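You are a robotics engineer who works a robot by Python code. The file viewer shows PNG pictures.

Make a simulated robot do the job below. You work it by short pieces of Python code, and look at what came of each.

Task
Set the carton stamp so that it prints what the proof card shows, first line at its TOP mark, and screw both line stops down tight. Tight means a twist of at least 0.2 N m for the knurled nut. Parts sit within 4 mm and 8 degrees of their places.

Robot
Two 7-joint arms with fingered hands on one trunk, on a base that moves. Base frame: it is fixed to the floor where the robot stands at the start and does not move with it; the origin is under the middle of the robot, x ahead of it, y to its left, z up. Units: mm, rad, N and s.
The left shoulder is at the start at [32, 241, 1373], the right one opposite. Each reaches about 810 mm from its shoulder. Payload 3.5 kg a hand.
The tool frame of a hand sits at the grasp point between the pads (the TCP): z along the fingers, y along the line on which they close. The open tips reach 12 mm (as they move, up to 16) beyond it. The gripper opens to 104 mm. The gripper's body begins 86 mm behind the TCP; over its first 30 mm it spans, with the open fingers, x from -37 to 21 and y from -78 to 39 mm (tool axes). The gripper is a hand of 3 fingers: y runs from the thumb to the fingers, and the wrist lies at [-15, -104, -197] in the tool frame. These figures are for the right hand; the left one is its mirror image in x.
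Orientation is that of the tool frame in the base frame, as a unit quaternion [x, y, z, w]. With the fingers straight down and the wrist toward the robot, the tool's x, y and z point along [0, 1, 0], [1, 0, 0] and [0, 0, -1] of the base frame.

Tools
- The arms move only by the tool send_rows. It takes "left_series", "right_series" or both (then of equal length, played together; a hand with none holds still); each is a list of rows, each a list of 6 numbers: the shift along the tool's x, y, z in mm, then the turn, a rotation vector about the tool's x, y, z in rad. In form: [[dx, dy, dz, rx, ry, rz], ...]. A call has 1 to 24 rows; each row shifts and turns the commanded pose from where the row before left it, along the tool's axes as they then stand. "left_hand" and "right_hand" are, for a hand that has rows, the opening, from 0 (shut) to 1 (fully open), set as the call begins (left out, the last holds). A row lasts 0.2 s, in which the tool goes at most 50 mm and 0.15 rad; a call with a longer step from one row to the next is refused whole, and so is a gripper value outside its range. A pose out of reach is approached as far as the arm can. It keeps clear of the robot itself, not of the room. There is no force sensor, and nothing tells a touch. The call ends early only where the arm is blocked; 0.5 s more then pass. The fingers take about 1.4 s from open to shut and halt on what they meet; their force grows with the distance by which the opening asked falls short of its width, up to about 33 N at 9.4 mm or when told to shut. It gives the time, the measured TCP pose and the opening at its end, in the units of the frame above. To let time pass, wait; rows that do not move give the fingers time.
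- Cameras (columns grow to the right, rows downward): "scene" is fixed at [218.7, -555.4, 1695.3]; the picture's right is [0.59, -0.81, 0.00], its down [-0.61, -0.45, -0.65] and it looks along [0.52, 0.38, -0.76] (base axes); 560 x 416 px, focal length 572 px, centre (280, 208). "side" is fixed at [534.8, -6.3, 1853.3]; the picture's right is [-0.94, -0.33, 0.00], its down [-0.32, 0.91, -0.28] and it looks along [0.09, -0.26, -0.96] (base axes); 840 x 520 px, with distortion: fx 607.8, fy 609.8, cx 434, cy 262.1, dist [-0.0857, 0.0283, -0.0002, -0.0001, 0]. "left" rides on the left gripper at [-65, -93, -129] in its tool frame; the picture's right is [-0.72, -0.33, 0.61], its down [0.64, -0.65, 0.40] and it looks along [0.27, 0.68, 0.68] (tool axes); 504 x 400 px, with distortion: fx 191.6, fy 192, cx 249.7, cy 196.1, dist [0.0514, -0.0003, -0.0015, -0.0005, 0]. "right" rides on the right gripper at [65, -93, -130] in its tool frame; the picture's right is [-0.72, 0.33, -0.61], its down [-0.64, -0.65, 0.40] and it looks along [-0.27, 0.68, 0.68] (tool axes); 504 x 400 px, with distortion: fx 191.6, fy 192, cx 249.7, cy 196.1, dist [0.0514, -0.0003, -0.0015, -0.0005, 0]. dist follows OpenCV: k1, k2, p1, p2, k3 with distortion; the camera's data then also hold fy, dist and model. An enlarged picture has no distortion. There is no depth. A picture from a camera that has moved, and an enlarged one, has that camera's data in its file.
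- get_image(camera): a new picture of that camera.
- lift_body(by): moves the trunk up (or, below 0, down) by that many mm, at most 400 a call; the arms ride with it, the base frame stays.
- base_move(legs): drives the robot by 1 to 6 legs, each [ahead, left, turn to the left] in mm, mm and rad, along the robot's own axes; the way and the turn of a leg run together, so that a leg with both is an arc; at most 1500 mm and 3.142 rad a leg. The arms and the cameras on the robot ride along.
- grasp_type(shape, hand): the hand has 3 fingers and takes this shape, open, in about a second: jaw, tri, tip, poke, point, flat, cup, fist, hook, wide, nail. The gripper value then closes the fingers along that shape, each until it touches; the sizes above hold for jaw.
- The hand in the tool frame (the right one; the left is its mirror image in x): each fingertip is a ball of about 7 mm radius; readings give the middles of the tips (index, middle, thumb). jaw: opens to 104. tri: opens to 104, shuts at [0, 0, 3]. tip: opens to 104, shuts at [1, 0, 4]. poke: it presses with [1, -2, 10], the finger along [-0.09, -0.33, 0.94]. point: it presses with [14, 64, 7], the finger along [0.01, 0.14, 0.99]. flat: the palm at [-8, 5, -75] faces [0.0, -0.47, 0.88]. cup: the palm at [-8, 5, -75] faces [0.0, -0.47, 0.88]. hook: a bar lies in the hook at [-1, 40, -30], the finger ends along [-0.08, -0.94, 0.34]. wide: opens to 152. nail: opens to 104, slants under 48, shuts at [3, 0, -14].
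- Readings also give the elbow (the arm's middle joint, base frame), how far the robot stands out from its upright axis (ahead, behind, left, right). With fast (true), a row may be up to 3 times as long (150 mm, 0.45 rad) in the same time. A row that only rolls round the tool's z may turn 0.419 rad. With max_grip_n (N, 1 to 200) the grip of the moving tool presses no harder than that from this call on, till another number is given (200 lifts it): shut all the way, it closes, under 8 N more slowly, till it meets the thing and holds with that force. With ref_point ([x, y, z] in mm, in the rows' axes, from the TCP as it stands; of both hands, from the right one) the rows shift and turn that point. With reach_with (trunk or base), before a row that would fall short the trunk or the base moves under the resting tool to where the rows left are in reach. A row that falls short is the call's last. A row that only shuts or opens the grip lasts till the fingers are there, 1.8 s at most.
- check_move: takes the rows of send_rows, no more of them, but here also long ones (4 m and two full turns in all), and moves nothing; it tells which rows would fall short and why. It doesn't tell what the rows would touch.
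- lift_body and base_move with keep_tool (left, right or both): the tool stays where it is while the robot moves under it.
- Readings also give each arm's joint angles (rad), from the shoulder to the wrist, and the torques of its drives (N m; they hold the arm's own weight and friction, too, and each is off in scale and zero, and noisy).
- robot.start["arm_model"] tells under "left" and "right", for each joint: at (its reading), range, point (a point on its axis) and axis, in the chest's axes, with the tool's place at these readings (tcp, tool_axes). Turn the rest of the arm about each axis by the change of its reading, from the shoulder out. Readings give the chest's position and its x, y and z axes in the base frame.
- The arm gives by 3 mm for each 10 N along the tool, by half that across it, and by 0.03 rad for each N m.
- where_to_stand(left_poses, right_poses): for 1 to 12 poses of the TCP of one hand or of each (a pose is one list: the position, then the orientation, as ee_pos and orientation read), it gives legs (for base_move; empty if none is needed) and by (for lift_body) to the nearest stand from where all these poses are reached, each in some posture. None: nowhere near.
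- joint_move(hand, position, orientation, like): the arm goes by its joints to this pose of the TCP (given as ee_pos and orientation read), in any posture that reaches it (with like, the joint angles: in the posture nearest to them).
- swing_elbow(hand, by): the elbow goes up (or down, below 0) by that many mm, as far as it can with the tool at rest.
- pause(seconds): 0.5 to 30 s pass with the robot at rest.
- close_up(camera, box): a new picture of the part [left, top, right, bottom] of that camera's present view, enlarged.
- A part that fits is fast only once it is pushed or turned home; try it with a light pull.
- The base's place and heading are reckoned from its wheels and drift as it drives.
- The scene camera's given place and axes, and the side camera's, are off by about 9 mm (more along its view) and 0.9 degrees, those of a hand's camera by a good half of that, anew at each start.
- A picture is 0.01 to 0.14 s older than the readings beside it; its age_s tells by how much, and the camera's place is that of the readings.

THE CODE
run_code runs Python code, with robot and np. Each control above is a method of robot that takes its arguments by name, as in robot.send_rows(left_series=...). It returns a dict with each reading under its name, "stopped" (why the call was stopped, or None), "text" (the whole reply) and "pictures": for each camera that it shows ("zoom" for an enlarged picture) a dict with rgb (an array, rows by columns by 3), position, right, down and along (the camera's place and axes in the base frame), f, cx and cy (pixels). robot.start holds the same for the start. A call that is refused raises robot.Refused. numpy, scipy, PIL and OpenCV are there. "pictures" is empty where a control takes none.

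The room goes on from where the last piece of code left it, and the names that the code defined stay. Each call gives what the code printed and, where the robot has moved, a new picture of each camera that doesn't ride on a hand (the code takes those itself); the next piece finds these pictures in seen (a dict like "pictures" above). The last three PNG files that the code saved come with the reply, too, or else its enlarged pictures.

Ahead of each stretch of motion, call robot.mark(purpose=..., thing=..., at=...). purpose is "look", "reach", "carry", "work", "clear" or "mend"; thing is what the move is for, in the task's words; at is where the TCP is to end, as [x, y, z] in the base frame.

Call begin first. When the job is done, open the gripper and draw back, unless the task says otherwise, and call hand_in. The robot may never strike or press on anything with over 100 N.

Request:
begin()

```text
The code runs in /workdir/runs/start0.
clock: 0.0
left_ee_pos: [524.2, 3.4, 1265.1]
left_orientation: [0.708, 0.707, 0.0, 0.0]
left_grip_width: 103.6
left_shape: jaw
left_fingertips: [[-5.8, 57.8, 3.0], [11.0, 59.2, 3.4], [0.0, -58.9, 2.2]]
left_joint angles: [1.161, -0.131, -0.623, 1.545, 0.197, -2.007, 0.698]
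left_joint torques: [13.35, -2.06, 2.99, 3.23, -0.26, 0.51, 0.1]
left_elbow: [311.2, 186.4, 1268.0]
right_ee_pos: [425.1, -376.1, 1094.6]
right_orientation: [0.708, 0.706, 0.0, 0.0]
right_grip_width: 103.4
right_shape: jaw
right_fingertips: [[6.0, 57.9, 3.3], [-10.8, 58.9, 4.0], [-0.1, -59.1, 1.6]]
right_joint angles: [0.101, 0.918, 0.038, 2.115, 0.773, -1.389, 0.41]
right_joint torques: [6.73, 7.82, 5.28, 3.1, -0.09, 0.52, 0.06]
right_elbow: [72.7, -480.9, 1193.5]
trunk travel left (down, up): [-468.0, 286.0]
robot x, y, heading: [-1.2, 1.5, 0.001]
stands out: [600.0, 240.0, 300.0, 557.0]
chest position: [12.6, -0.0, 1373.5]
chest axes: [[0.9995, 0.0, -0.0325], [0.0, 1.0, 0.0], [0.0325, 0.0, 0.9995]]
at 0 s; pictures: scene, side
```

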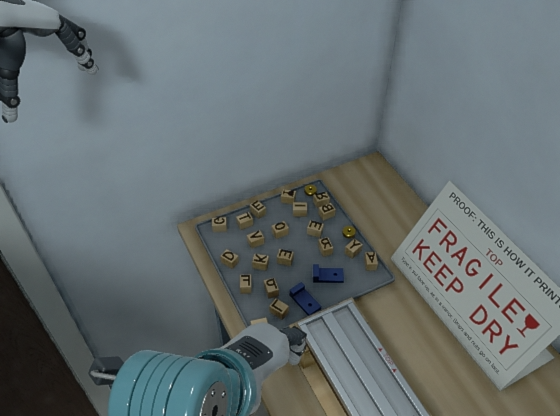

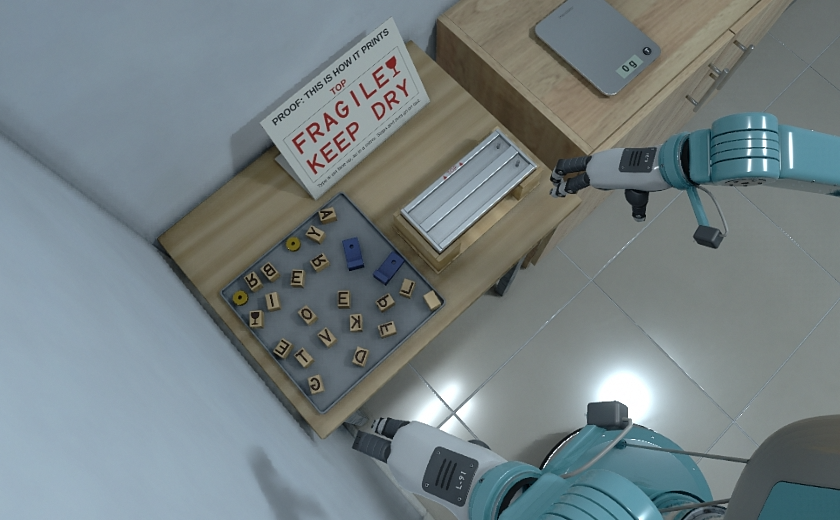

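```python
import json
from PIL import Image
print({k:(v if k not in('pictures','text') else '...') for k,v in robot.start.items()})
for k,p in robot.start['pictures'].items():
    print(k,{a:b for a,b in p.items() if a!='rgb'})
def save(p,name):
    Image.fromarray(p['rgb']).save(name)
r=robot.close_up(camera='side',box=[210,180,460,430]); save(r['pictures']['zoom'],'a.png'); print({a:b for a,b in r['pictures']['zoom'].items() if a!='rgb'}, r['pictures']['zoom']['rgb'].shape)
r=robot.close_up(camera='side',box=[380,110,560,290]); save(r['pictures']['zoom'],'b.png')
r=robot.close_up(camera='side',box=[250,10,450,210]); save(r['pictures']['zoom'],'c.png')
```

```text
{'stopped': None, 'text': '...', 'clock': 0.0, 'left_ee_pos': [524.2, 3.4, 1265.1], 'left_orientation': [0.708, 0.707, 0.0, 0.0], 'left_grip_width': 103.6, 'left_shape': 'jaw', 'left_fingertips': [[-5.8, 57.8, 3.0], [11.0, 59.2, 3.4], [0.0, -58.9, 2.2]], 'left_joint angles': [1.161, -0.131, -0.623, 1.545, 0.197, -2.007, 0.698], 'left_joint torques': [13.35, -2.06, 2.99, 3.23, -0.26, 0.51, 0.1], 'left_elbow': [311.2, 186.4, 1268.0], 'right_ee_pos': [425.1, -376.1, 1094.6], 'right_orientation': [0.708, 0.706, 0.0, 0.0], 'right_grip_width': 103.4, 'right_shape': 'jaw', 'right_fingertips': [[6.0, 57.9, 3.3], [-10.8, 58.9, 4.0], [-0.1, -59.1, 1.6]], 'right_joint angles': [0.101, 0.918, 0.038, 2.115, 0.773, -1.389, 0.41], 'right_joint torques': [6.73, 7.82, 5.28, 3.1, -0.09, 0.52, 0.06], 'right_elbow': [72.7, -480.9, 1193.5], 'trunk travel left (down, up)': [-468.0, 286.0], 'robot x, y, heading': [-1.2, 1.5, 0.001], 'stands out': [600.0, 240.0, 300.0, 557.0], 'chest position': [12.6, -0.0, 1373.5], 'chest axes': [[0.9995, 0.0, -0.0325], [0.0, 1.0, 0.0], [0.0325, 0.0, 0.9995]], 'pictures': '...', 'arm_model': {'left':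 {'at': [1.16064, -0.13038, -0.62378, 1.54497, 0.1967, -2.00626, 0.69743], 'range': [[-1.15192, 2.96706], [-0.40143, 2.56563], [-2.56563, 2.56563], [0.03491, 2.51327], [-2.86234, 2.86234], [-2.00713, 2.00713], [-3.00197, 3.00197]], 'point': [[20.0, 173.5, 0.0], [20.0, 240.5, 0.0], [102.3, 228.8, -35.8], [301.5, 184.7, -97.0], [352.2, 129.5, -40.8], [404.7, 19.2, 103.8], [439.2, 19.3, 61.0]], 'axis': [[0.0, -1.0, 0.0], [0.3988, 0.0, 0.917], [-0.9093, 0.13, 0.3954], [-0.3297, -0.8048, -0.4936], [-0.2774, 0.5823, -0.7642], [-0.4997, -0.7668, -0.4029], [-0.6269, -0.0008, 0.7791]], 'slides': [False, False, False, False, False, False, False], 'tcp': [515.4, 4.3, -90.0], 'tool_axes': [[-0.0008, 1.0, 0.0003], [0.9995, 0.0008, 0.0318], [0.0318, 0.0003, -0.9995]]}, 'right': {'at': [0.1021, 0.91874, 0.03822, 2.11586, 0.77266, -1.39015, 0.40963], 'range': [[-1.15192, 2.96706], [-0.40143, 2.56563], [-2.56563, 2.56563], [0.03491, 2.51327], [-2.86234, 2.86234], [-2.00713, 2.00713], [-3.00197, 3.00197]], 'point': [[20.0, -173.5, 0.0], [20.0, -240.5, 0.0], [25.6, -312.4, -54.6], [67.1, -480.9, -178.3], [156.0, -465.8, -153.2], [310.4, -391.6, -72.6], [344.9, -391.6, -115.4]], 'axis': [[0.0, -1.0, 0.0], [-0.9948, 0.0, -0.1019], [0.0618, -0.7948, -0.6037], [-0.1189, -0.6064, 0.7862], [0.8153, 0.3924, 0.4259], [0.3104, -0.917, 0.2505], [0.6274, -0.0003, -0.7787]], 'slides': [False, False, False, False, False, False, False], 'tcp': [421.2, -376.6, -266.3], 'tool_axes': [[-0.0004, 1.0, -0.0007], [0.9995, 0.0004, 0.0324], [0.0324, -0.0007, -0.9995]]}}}
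scene {'position': array([ 218.7, -555.4, 1695.3]), 'right': array([ 0.5915, -0.8063,  0.    ]), 'down': array([-0.6123, -0.4492, -0.6507]), 'along': array([ 0.5246,  0.3849, -0.7594]), 'f': 571.5, 'cx': 280.0, 'cy': 208.0, 'age_s': 0.059}
right {'position': array([ 330. , -311.8, 1222.4]), 'right': array([ 0.3266, -0.7188,  0.6137]), 'down': array([-0.6532, -0.641 , -0.4031]), 'along': array([ 0.6831, -0.2692, -0.6788]), 'f': 191.6, 'cx': 249.7, 'cy': 196.1, 'fy': 192.0, 'dist': array([ 0.0514, -0.0003, -0.0015, -0.0005,  0.    ]), 'model': 'radial', 'age_s': 0.048}
left {'position': array([ 430.6,  -60.6, 1395.8]), 'right': array([-0.3259, -0.7184, -0.6145]), 'down': array([-0.6545,  0.6405, -0.4016]), 'along': array([ 0.6822,  0.2714, -0.679 ]), 'f': 191.6, 'cx': 249.7, 'cy': 196.1, 'fy': 192.0, 'dist': array([ 0.0514, -0.0003, -0.0015, -0.0005,  0.    ]), 'model': 'radial', 'age_s': 0.038}
side {'position': array([ 534.8,   -6.3, 1853.3]), 'right': array([-0.9436, -0.3311,  0.    ]), 'down': array([-0.3183,  0.9069, -0.2761]), 'along': array([ 0.0914, -0.2605, -0.9611]), 'f': 607.8, 'cx': 434.0, 'cy': 262.1, 'fy': 609.8, 'dist': array([-0.0857,  0.0283, -0.0002, -0.0001,  0.    ]), 'model': 'radial', 'age_s': 0.108}
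{'position': array([ 534.8,   -6.3, 1853.3]), 'right': array([-0.9436, -0.3311,  0.    ]), 'down': array([-0.3183,  0.9069, -0.2761]), 'along': array([ 0.0914, -0.2605, -0.9611]), 'f': 1246.8, 'cx': 626.9, 'cy': 169.9, 'age_s': 0.108} (519, 840, 3)
at 0 s; pictures: a.png, b.png, c.png
```

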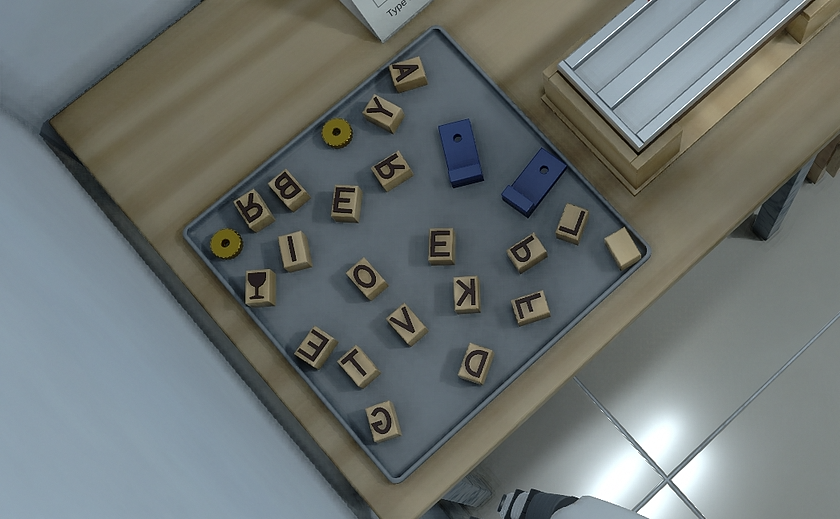

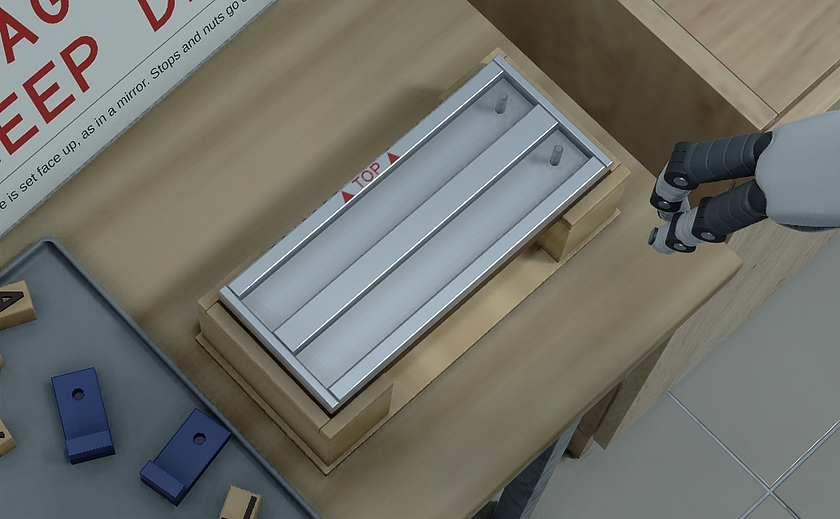

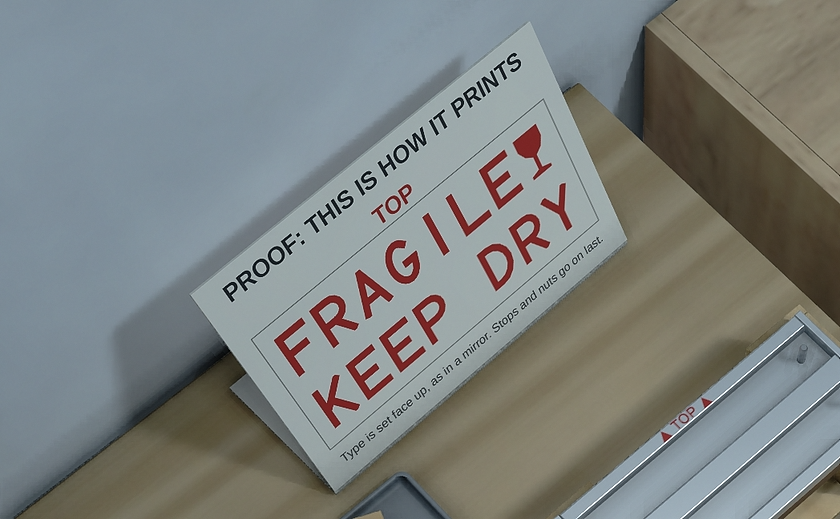

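```python
import cv2
Z={}
def zoom(cam,box,name=None):
    r=robot.close_up(camera=cam,box=[int(b) for b in box]); p=r['pictures']['zoom']
    if name: save(p,name+'.png'); Z[name]=p
    return p
p=zoom('side',[215,240,345,340],'s1'); print(p['f'],p['rgb'].shape)
p=zoom('side',[265,320,405,410],'s2')
p=zoom('side',[310,200,450,330],'s3')
```

```text
3129.4 (519, 840, 3)
at 0 s; pictures: s1.png, s2.png, s3.png
```

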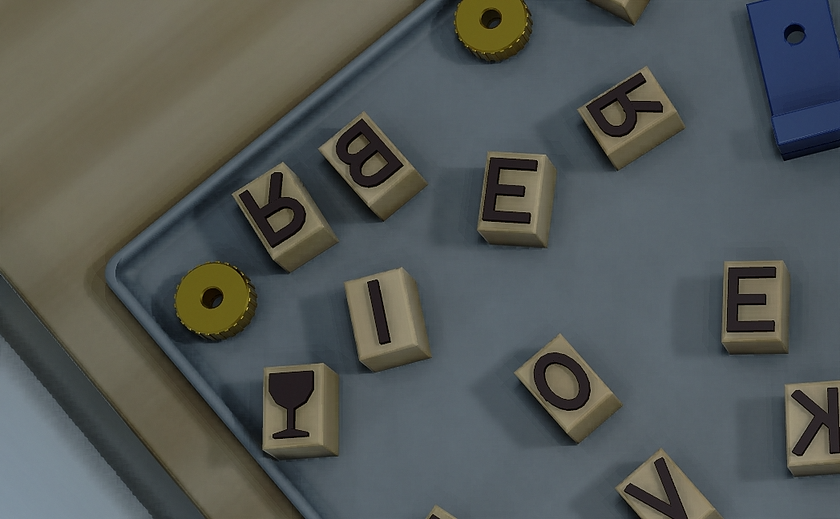

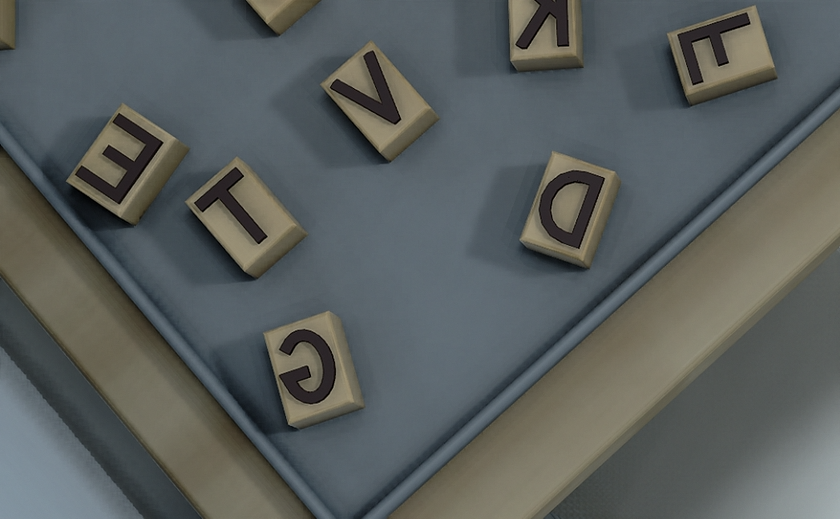

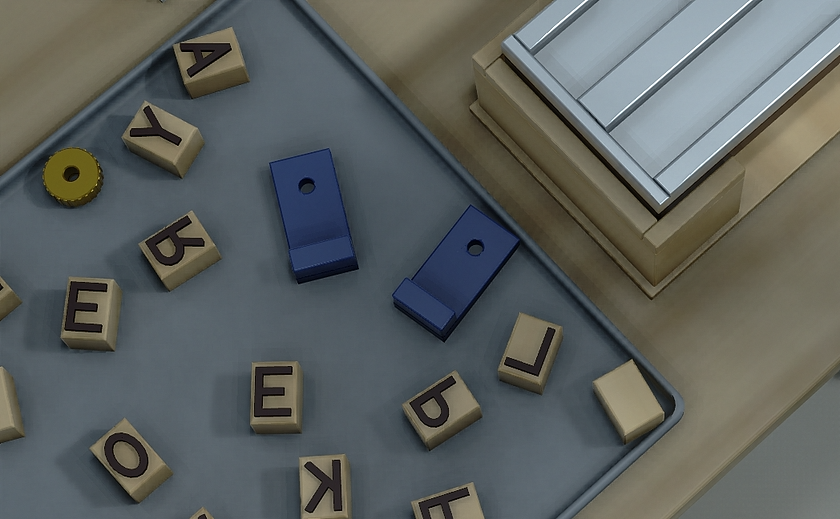

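```python
p=zoom('scene',[190,170,400,330],'c1'); print(p['f'],p['rgb'].shape)
p=zoom('scene',[280,280,460,416],'c2')
p=zoom('scene',[280,230,370,320],'c3')
```

```text
1485.8 (416, 560, 3)
at 0 s; pictures: c1.png, c2.png, c3.png
```

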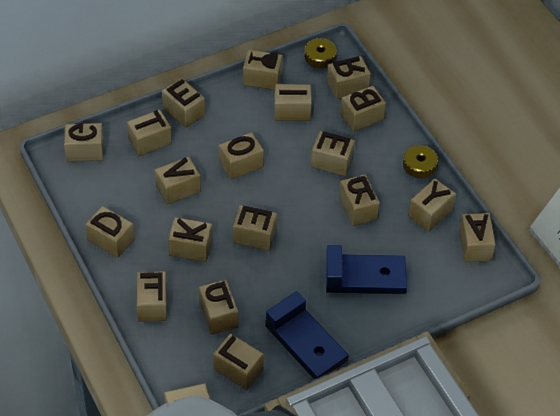

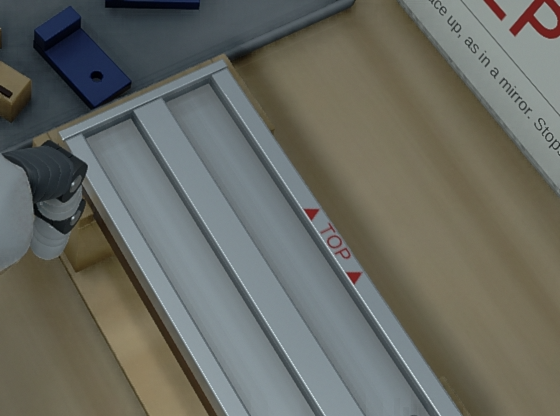

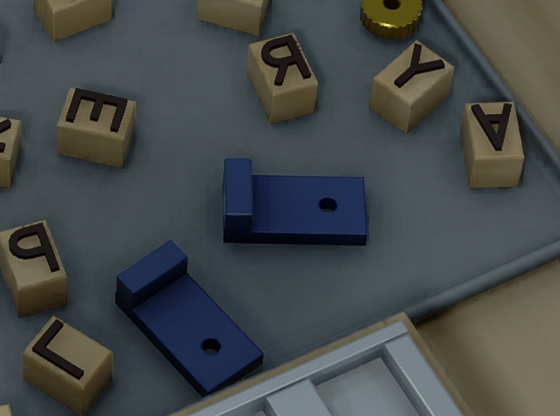

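```python
def ray(p,u,v):
    fy=p.get('fy',p['f'])
    if 'dist' in p and p.get('dist') is not None:
        K=np.array([[p['f'],0,p['cx']],[0,fy,p['cy']],[0,0,1.]])
        x,y=cv2.undistortPoints(np.array([[[u,v]]],float),K,np.array(p['dist'],float))[0,0]
    else:
        x,y=(u-p['cx'])/p['f'],(v-p['cy'])/fy
    d=x*np.array(p['right'])+y*np.array(p['down'])+np.array(p['along'])
    return np.array(p['position'],float),d/np.linalg.norm(d)
def tri(obs):
    A=np.zeros((3,3));b=np.zeros(3);rs=[]
    for p,u,v in obs:
        o,d=ray(p,u,v);M=np.eye(3)-np.outer(d,d);A+=M;b+=M@o;rs.append((o,M))
    X=np.linalg.solve(A,b)
    return X,[float(np.linalg.norm(M@(X-o))) for o,M in rs]
def onz(p,u,v,z):
    o,d=ray(p,u,v);return o+d*(z-o[2])/d[2]
np.set_printoptions(precision=1,suppress=True,linewidth=150)
print('nut1',tri([(Z['s1'],212,297),(Z['c1'],320,49)]))
print('nut2',tri([(Z['s3'],71,173),(Z['c1'],421,157)]))
print('stop1 hole',tri([(Z['s3'],307,185),(Z['c3'],328,205)]))
print('stop2 hole',tri([(Z['s3'],475,247),(Z['c3'],211,346)]))
print('O',tri([(Z['s1'],562,380),(Z['c1'],242,145)]))
print('holder corner',tri([(Z['s3'],503,42),(Z['c2'],226,58)]))
p=zoom('side',[470,120,550,190],'s4')
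p=zoom('side',[385,190,475,280],'s5')
p=zoom('side',[530,130,670,230],'s6')
```

```text
nut1 (array([ 943.3, -113.5,  777.5]), [6.87589155844226, 6.875891558442054])
nut2 (array([ 893.2, -242. ,  777.3]), [4.997544426358251, 4.9975444263581625])
stop1 hole (array([ 789.7, -275.1,  769.6]), [4.658172702320928, 4.6581727023209485])
stop2 hole (array([ 705.2, -273.4,  767.6]), [4.694192890004086, 4.694192890004146])
O (array([ 814.1, -126.3,  787. ]), [6.059253526019988, 6.059253526020139])
holder corner (array([ 716. , -348.2,  844.6]), [2.4898741018245882, 2.489874101824544])
at 0 s; pictures: s4.png, s5.png, s6.png
```

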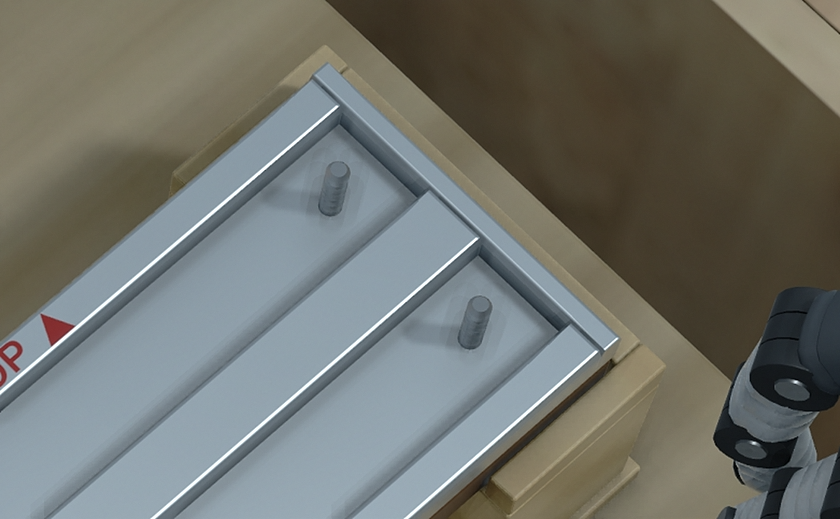

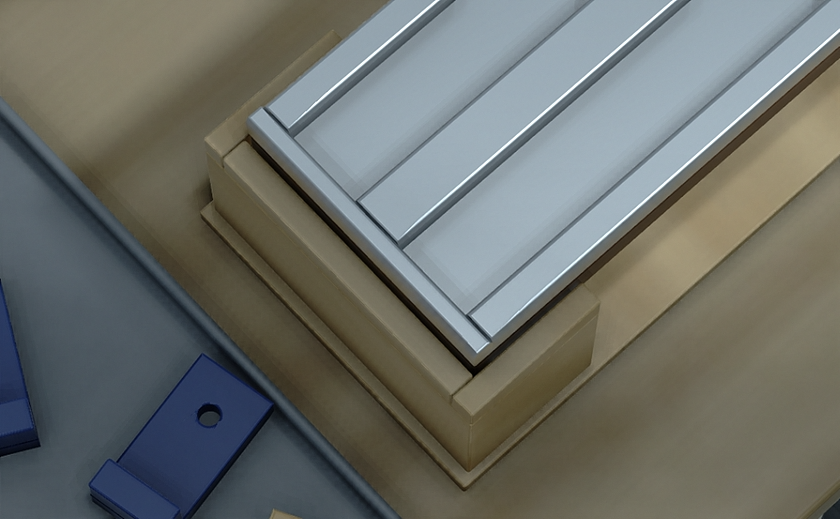

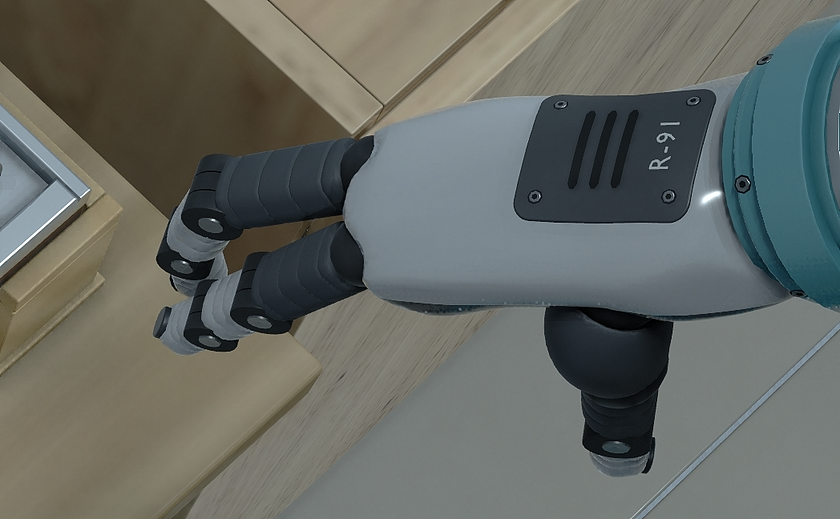

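```python
def proj(p,X):
    X=np.asarray(X,float);d=X-np.array(p['position'])
    zc=d@np.array(p['along']);x=d@np.array(p['right'])/zc;y=d@np.array(p['down'])/zc
    if p.get('dist') is not None:
        k1,k2,p1,p2,k3=p['dist'];r2=x*x+y*y;k=1+k1*r2+k2*r2*r2+k3*r2**3
        x,y=x*k+2*p1*x*y+p2*(r2+2*x*x),y*k+p1*(r2+2*y*y)+2*p2*x*y
    return np.stack([p['cx']+p['f']*x,p['cy']+p.get('fy',p['f'])*y],-1)
def ortho(ps,c,ang,w,h,z,s=3,grid=None):
    # picture up = direction ang (rad, base), centre c
    up=np.array([np.cos(ang),np.sin(ang),0]);rt=np.array([np.sin(ang),-np.cos(ang),0])
    W,H=int(w*s),int(h*s)
    jj,ii=np.meshgrid(np.arange(W),np.arange(H))
    X=np.array([c[0],c[1],z])+((jj-W/2)/s)[...,None]*rt+((H/2-ii)/s)[...,None]*up
    out=np.zeros((H,W,3),np.uint8)
    for p in ps:
        uv=proj(p,X).astype(np.float32);hh,ww=p['rgb'].shape[:2]
        ok=(uv[...,0]>=0)&(uv[...,0]<ww-1)&(uv[...,1]>=0)&(uv[...,1]<hh-1)&((X-np.array(p['position']))@np.array(p['along'])>0)
        im=cv2.remap(np.ascontiguousarray(p['rgb']),uv[...,0],uv[...,1],cv2.INTER_CUBIC)
        out[ok]=im[ok]
    return out
S0=robot.start['pictures']['side'];C0=robot.start['pictures']['scene']
o=ortho([S0,Z['s1'],Z['s2'],Z['s3']],[600,-200],0,1000,1200,760,s=1)
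for x in range(0,1201,100):
    cv2.line(o,(0,1200-x),(1000,1200-x),(255,255,0),1);cv2.putText(o,str(x),(2,1200-x-2),0,0.4,(255,255,0))
for y in range(-700,301,100):
    cv2.line(o,(300-y,0),(300-y,1200),(255,255,0),1);cv2.putText(o,str(y),(300-y+2,12),0,0.4,(255,255,0))
Image.fromarray(o).save('a.png')
Image.fromarray(robot.start['pictures']['right']['rgb']).save('b.png')
Image.fromarray(robot.start['pictures']['left']['rgb']).save('c.png')
```

```text
at 0 s; pictures: a.png, b.png, c.png
```

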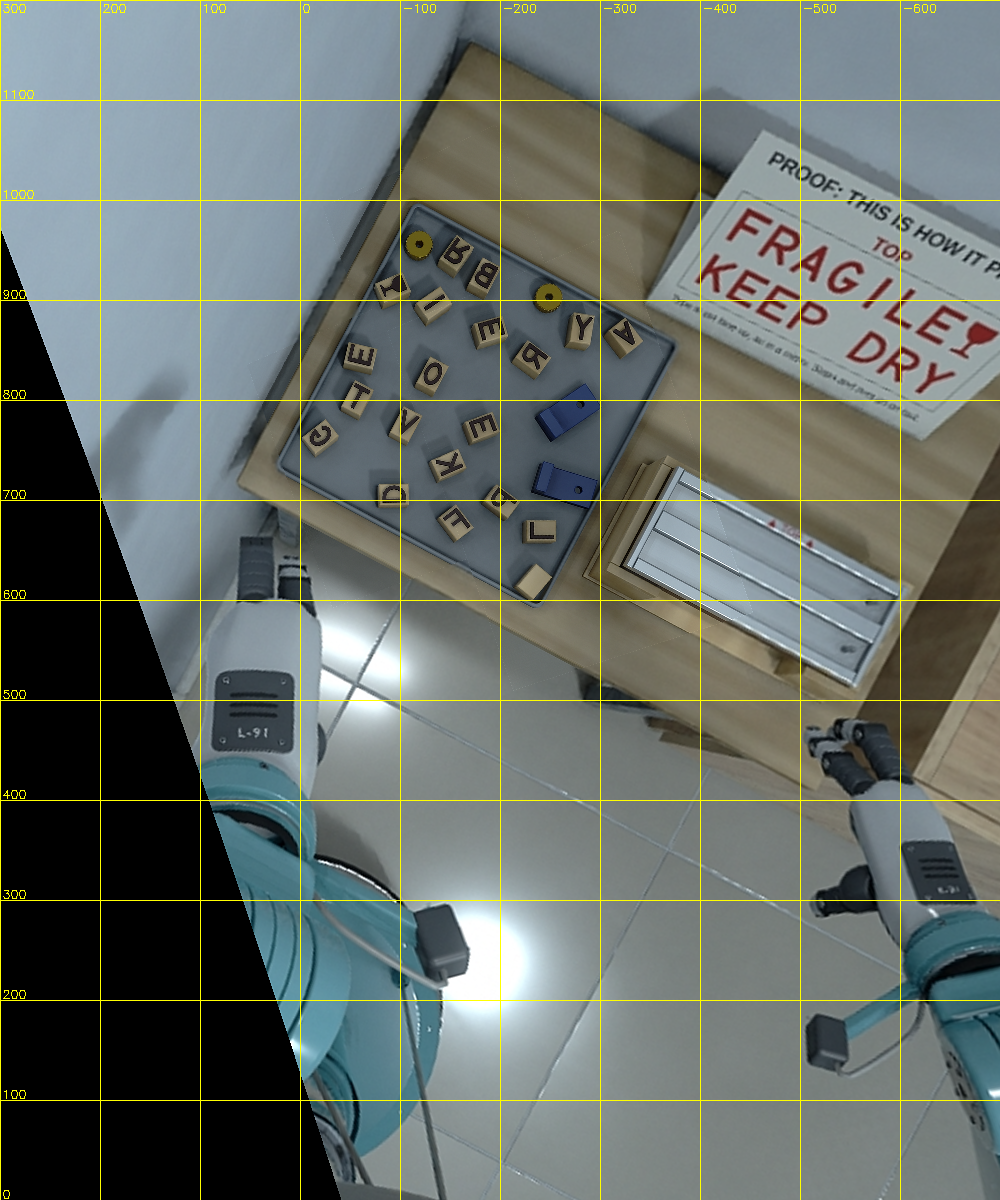

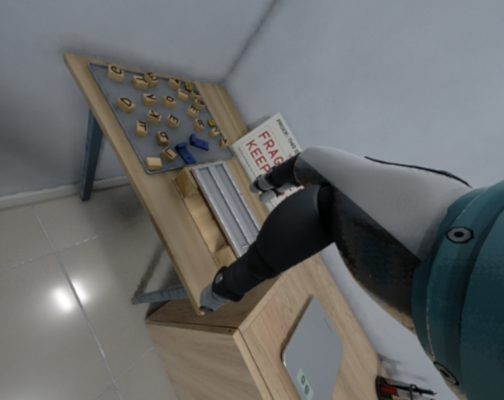

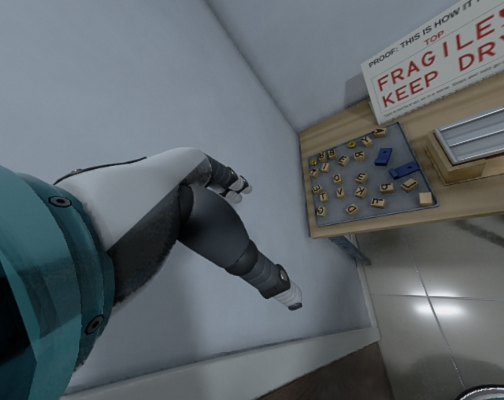

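```python
def zoom_at(cam,X,base,k=6,name=None):
    uv=proj(base,X);h,w=base['rgb'].shape[:2]
    bw,bh=w/k,h/k
    l=int(np.clip(uv[0]-bw/2,0,w-bw));t=int(np.clip(uv[1]-bh/2,0,h-bh))
    return zoom(cam,[l,t,l+int(bw),t+int(bh)],name)
def tiles(cam,box,k=5.5,ov=0.15):
    w,h={'side':(840,520),'scene':(560,416)}.get(cam,(504,400))
    bw,bh=int(w/k),int(h/k);out=[]
    nx=max(1,int(np.ceil((box[2]-box[0]-bw)/(bw*(1-ov))))+1);ny=max(1,int(np.ceil((box[3]-box[1]-bh)/(bh*(1-ov))))+1)
    for l in np.linspace(box[0],box[2]-bw,nx):
        for t in np.linspace(box[1],box[3]-bh,ny):
            out.append(zoom(cam,[l,t,l+bw,t+bh]))
    return out
TS=tiles('side',[210,120,550,420]);TC=tiles('scene',[185,170,440,416])
print(len(TS),len(TC),[round(t['f']) for t in TS][:4],[round(t['f']) for t in TC][:4])
ANG=np.radians(-27.7)
Image.fromarray(ortho(TS,[785,-170],ANG,330,330,787,s=3.5)).save('a.png')
Image.fromarray(ortho(TC,[785,-170],ANG,330,330,787,s=3.5)).save('b.png')
Image.fromarray(ortho(TS,[600,-420],ANG,300,150,845,s=4.5)).save('c.png')
```

```text
12 12 [3284, 3300, 3297, 3280] [3169, 3169, 3169, 3169]
at 0 s; pictures: a.png, b.png, c.png
```

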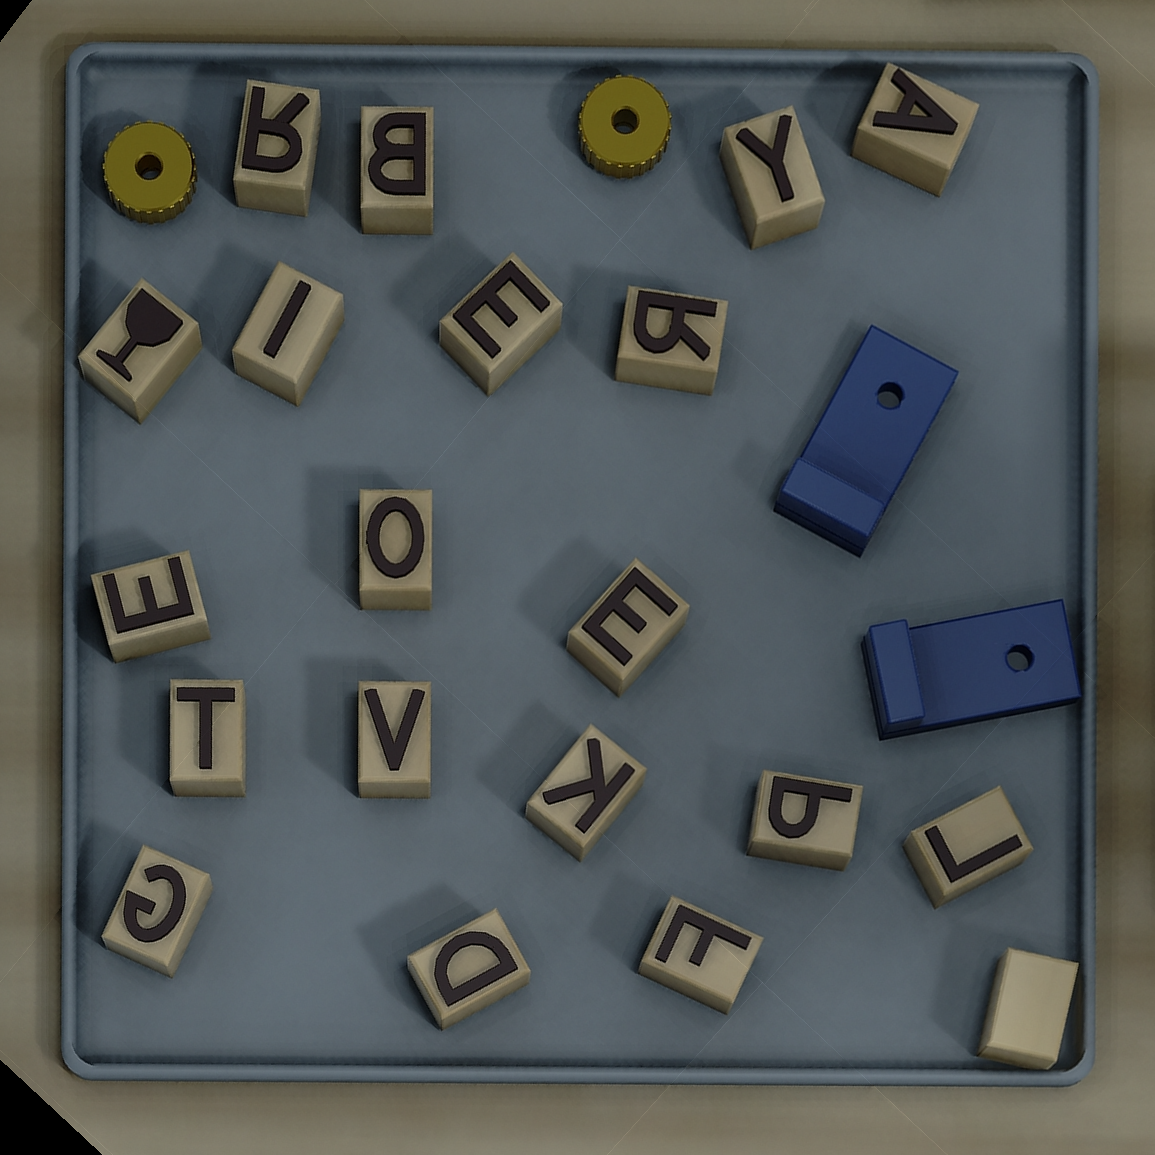

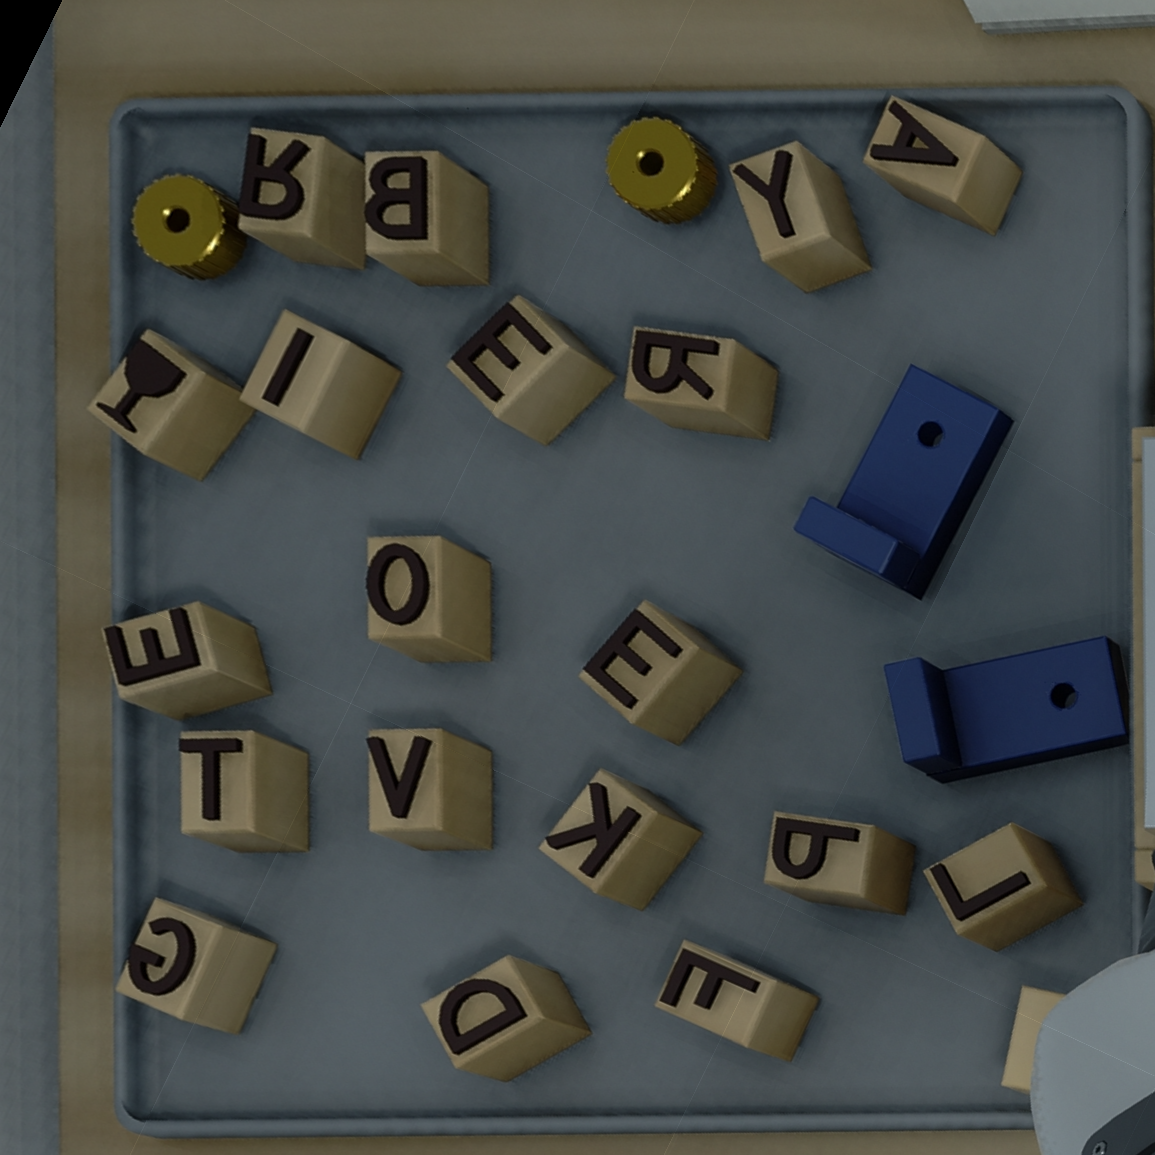

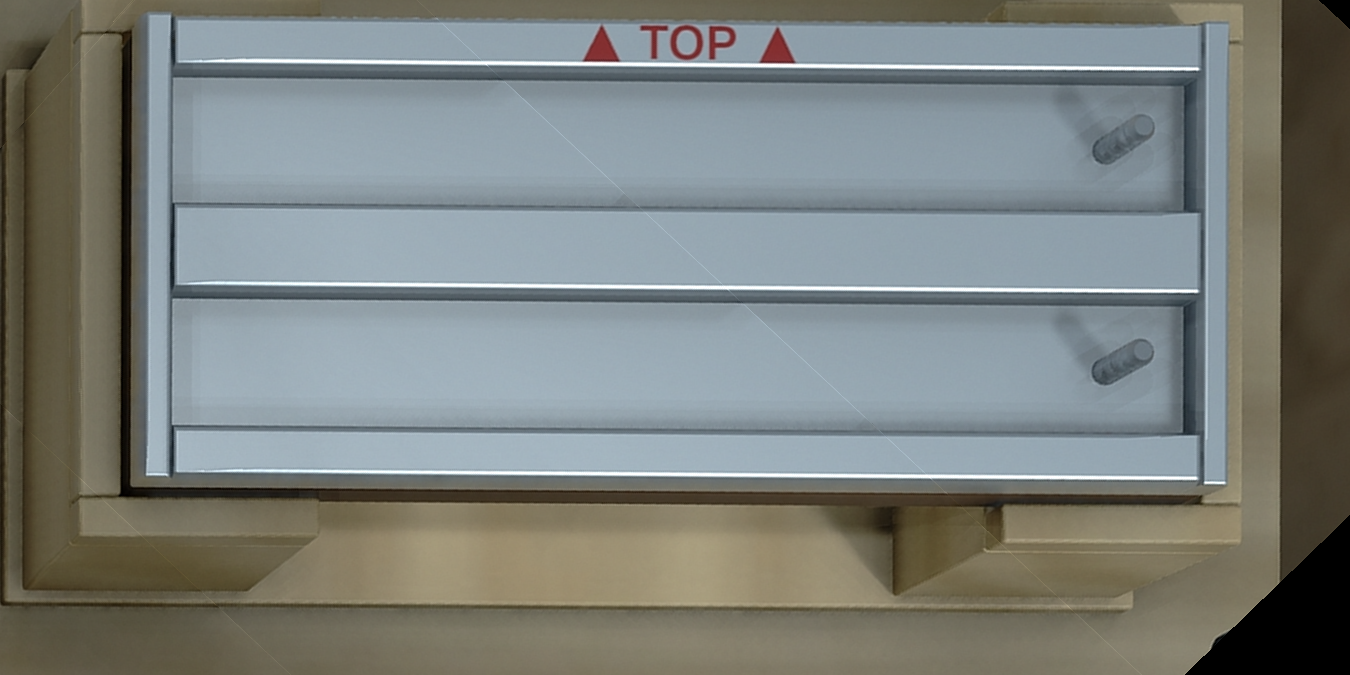

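```python
R0=robot.start['pictures']['right'];L0=robot.start['pictures']['left']
p=zoom('left',[170,0,504,400],'l1');print(p['f'],p['rgb'].shape)
p=zoom('right',[0,0,330,330],'r1')
p=zoom('side',[0,100,480,520],'s7')
```

```text
200.8 (396, 504, 3)
at 0 s; pictures: l1.png, r1.png, s7.png
```

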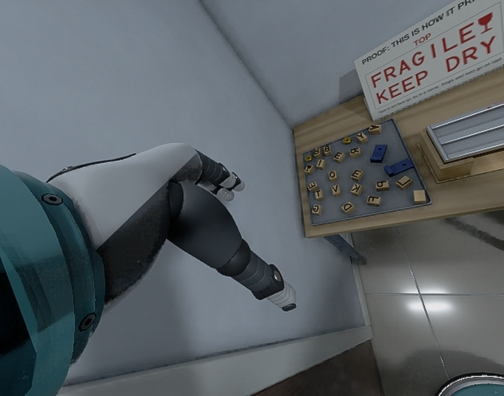

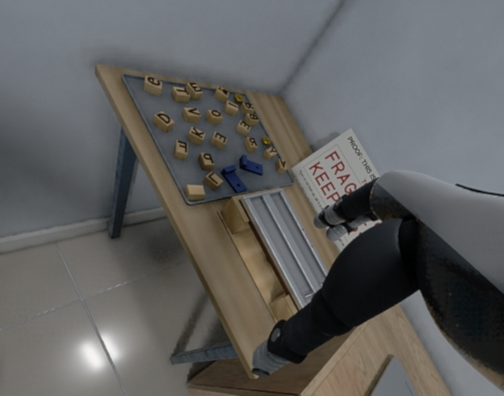

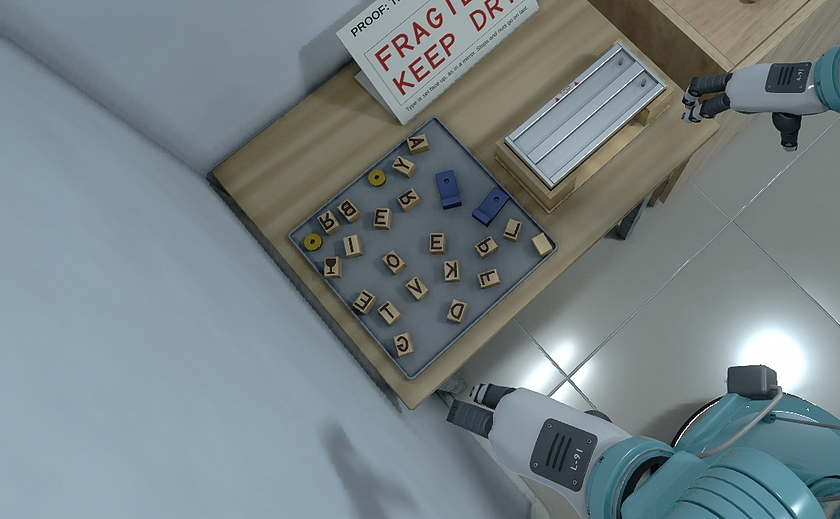

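```python
U=np.array([np.cos(ANG),np.sin(ANG),0]);V=np.array([-np.sin(ANG),np.cos(ANG),0])
def uv(X): X=np.asarray(X);return np.array([X@U,X@V,X[2]])
A=[];b=[]
for p,pts in [(Z['s7'],[(0,35),(190,168)]),(C0,[(404,5),(380,140)]),(Z['r1'],[(345,0),(290,80)]),(Z['l1'],[(203,0),(280,110)])]:
    for q in pts:
        o,d=ray(p,*q);n=np.array([-d[1],d[0]]);n/=np.linalg.norm(n);A.append(n);b.append(n@o[:2])
c=np.linalg.lstsq(np.array(A),np.array(b),rcond=None)[0];print('corner',uv([*c,0]),np.array(A)@c-b)
print('table BL',uv(tri([(Z['s7'],208,175),(C0,377,152)])[0]), 'FL',uv(tri([(Z['s7'],410,411),(C0,178,226),(Z['r1'],96,66),(Z['l1'],305,238)])[0]))
for q in [(0,252),(105,231)]: print('skirt',uv(onz(Z['r1'],*q,0)))
for q in [(366,270),(372,325),(372,340),(378,395)]: print('skirt l',uv(onz(Z['l1'],*q,0)))
print('cab corner',uv(tri([(S0,583,154),(R0,240,329)])[0]),tri([(S0,583,154),(R0,240,329)])[1])
print('card TL',uv(tri([(S0,261,123),(C0,450,181)])[0]),'BL',uv(tri([(S0,317,198),(C0,391,259)])[0]),'BR',uv(tri([(S0,430,100),(C0,501,388)])[0]))
print('door handle',[uv(onz(C0,100,370,z)) for z in (950,1000,1050)])
for z in (1000,1100,1200): print('frame',uv(onz(C0,0,180,z)),uv(onz(C0,110,350,z)))
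for q in [(541,470),(560,437),(600,424),(650,430),(690,460)]: print('base edge',uv(onz(S0,*q,150)),uv(onz(S0,*q,300)))
p=zoom('scene',[0,150,300,416],'c4')
p=zoom('side',[480,360,840,520],'s8')
p=zoom('left',[250,230,504,400],'l2')
```

```text
corner [1088.8  391.3    0. ] [-2.1 -6.2  1.9  2.3 -2.1 -6.8  7.8  5.3]
table BL [1100.   396.1  749.7] FL [598.4 384.3 775.8]
skirt [351.4 393.6   0. ]
skirt [629.2 386.    0. ]
skirt l [606.2 344.    0. ]
skirt l [338.5 375.6   0. ]
skirt l [273.3 390.5   0. ]
skirt l [ 62.4 414.8   0. ]
cab corner [ 665.3 -336.7  778.2] [5.896014734770023, 5.896014734769949]
card TL [1042.5  113.   942.2] BL [946.7 108.8 766.2] BR [ 961.1 -197.   764.4]
door handle [array([379.2,  28. , 950. ]), array([ 384.1,   -0. , 1000. ]), array([ 389. ,  -28.1, 1050. ])]
frame [ 319.6  406.1 1000. ] [ 403.1   21.8 1000. ]
frame [ 338.6  291.6 1100. ] [ 410.1  -37.4 1100. ]
frame [ 357.6  177.1 1200. ] [ 417.1  -96.7 1200. ]
base edge [214.7  93.9 150. ] [237.7 107.1 300. ]
base edge [239.6  -5.  150. ] [260.5  16.9 300. ]
base edge [ 187.6 -109.8  150. ] [213.1 -78.7 300. ]
base edge [  80.5 -198.6  150. ] [ 115.4 -159.7  300. ]
base edge [ -50.3 -219.8  150. ] [  -3.9 -179.   300. ]
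at 0 s; pictures: c4.png, s8.png, l2.png
```

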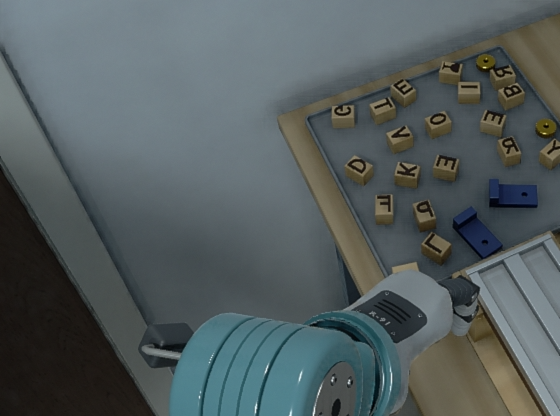

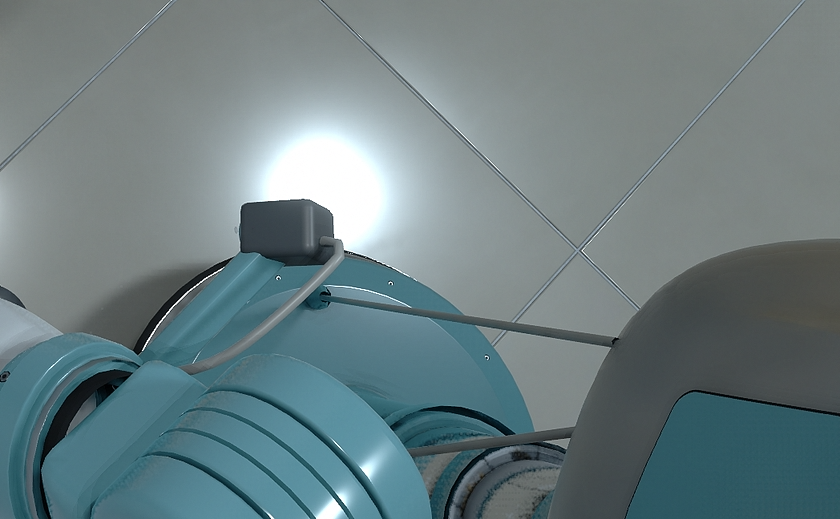

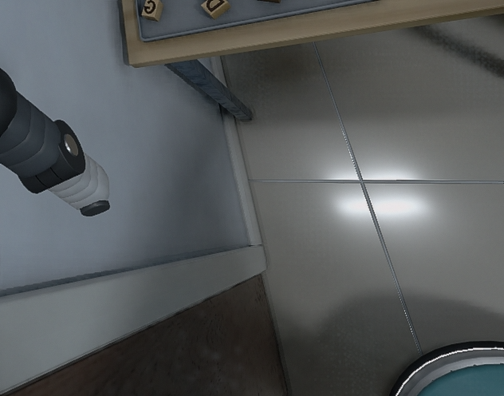

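```python
from scipy.spatial.transform import Rotation as Rot
from scipy.optimize import least_squares
AM=robot.start['arm_model']
def W(u,v,z): return u*U+v*V+np.array([0,0,z])
def Rtool(psi_deg):
    a=ANG+np.radians(psi_deg)
    y=np.array([np.cos(a),np.sin(a),0]);z=np.array([0,0,-1.]);x=np.cross(y,z)
    return np.stack([x,y,z],1)
def pose(u,v,z,psi): return list(W(u,v,z))+list(Rot.from_matrix(Rtool(psi)).as_quat())
# rough places from the ortho map
c0=uv([785,-170,0])
def px(j,i): return (c0[0]+(577.5-i)/3.5, c0[1]-(j-577.5)/3.5)
rough={'glass':(px(140,338),-45),'E3':(px(148,592),-76),'L':(px(965,838),-60),'I':(px(288,320),-30),'G':(px(157,905),-28),'A':(px(917,115),-115),'Ra':(px(278,130),175),'F':(px(703,943),65),
'Y':(px(770,160),14),'Rb':(px(674,327),85),'D':(px(470,963),-62),'sp':(px(1033,1003),-12),'P':(px(808,810),85),'E1':(px(500,310),135),'E2':(px(628,612),138),'K':(px(587,785),-42),
'nut1':(px(150,167),0),'nut2':(px(624,121),0),'stop1':(px(870,435),0),'stop2':(px(970,670),0)}
for k,v in rough.items(): print(k,np.array(v[0]),v[1])
h0=uv([600,-420,0]);print(h0, 'ch1 u',h0[0]+(337.5-138)/4.5,'ch2 u',h0[0]+(337.5-360)/4.5,'left end v',h0[1]+(675-172)/4.5,'stud v',h0[1]+(675-1125)/4.5)
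tests={'a':[pose(845,340,790,45),pose(892,337,790,45),pose(770,-190,850,0),pose(720,-190,850,0),pose(720,0,850,0),pose(720,0,850,90)],
'b':[pose(845,340,790,45),pose(892,337,790,45),pose(903,300,790,85),pose(770,-190,850,-60),pose(720,-190,850,90),pose(770,-190,850,90),pose(720,0,850,-90),pose(720,0,850,90),pose(850,235,790,135)]}
for k,t in tests.items():
    r=robot.where_to_stand(right_poses=[[float(x) for x in q] for q in t]);print(k,r['text'])
r=robot.check_move(right_series=[[200,400,300,0,0,0]]);print(r['text'])
```

```text
glass [842.5 339.4] -45
E3 [769.9 337.1] -76
L [699.6 103.7] -60
I [847.6 297.1] -30
G [680.5 334.5] -28
A [906.2 117.4] -115
Ra [901.9 300. ] 175
F [669.6 178.5] 65
Y [893.3 159.4] 14
Rb [845.6 186.8] 85
D [663.9 245.1] -62
sp [652.5  84.2] -12
P [707.6 148.5] 85
E1 [850.5 236.5] 135
E2 [764.2 200. ] 138
K [714.8 211.7] -42
nut1 [891.3 336.5] 0
nut2 [904.5 201.1] 0
stop1 [814.8 130.8] 0
stop2 [747.6 102.2] 0
[726.5 -93.    0. ] ch1 u 770.8031679903231 ch2 u 721.4698346569897 left end v 18.817682395694874 stud v -192.9600953820829
a legs: [[300.0, -75.0, 0.0], [0.0, 0.0, 0.524]]
by: -100.0
b legs: [[225.0, 0.0, 0.0], [0.0, 0.0, 0.262]]
by: -400.0
right hand would fall short: row 1 (row 1: the arm is stretched; short by 225.0 mm and 0.0 rad; the last pose is in reach with the trunk moved by -400.0 mm; with reach_with the robot looks for a place from which the rows are in reach)
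right fingertips at the last pose, as now bent (base frame): [[882.0, -171.0, 791.0], [883.0, -188.0, 790.0], [765.0, -177.0, 792.0]]
at 0 s; pictures: scene, side
```

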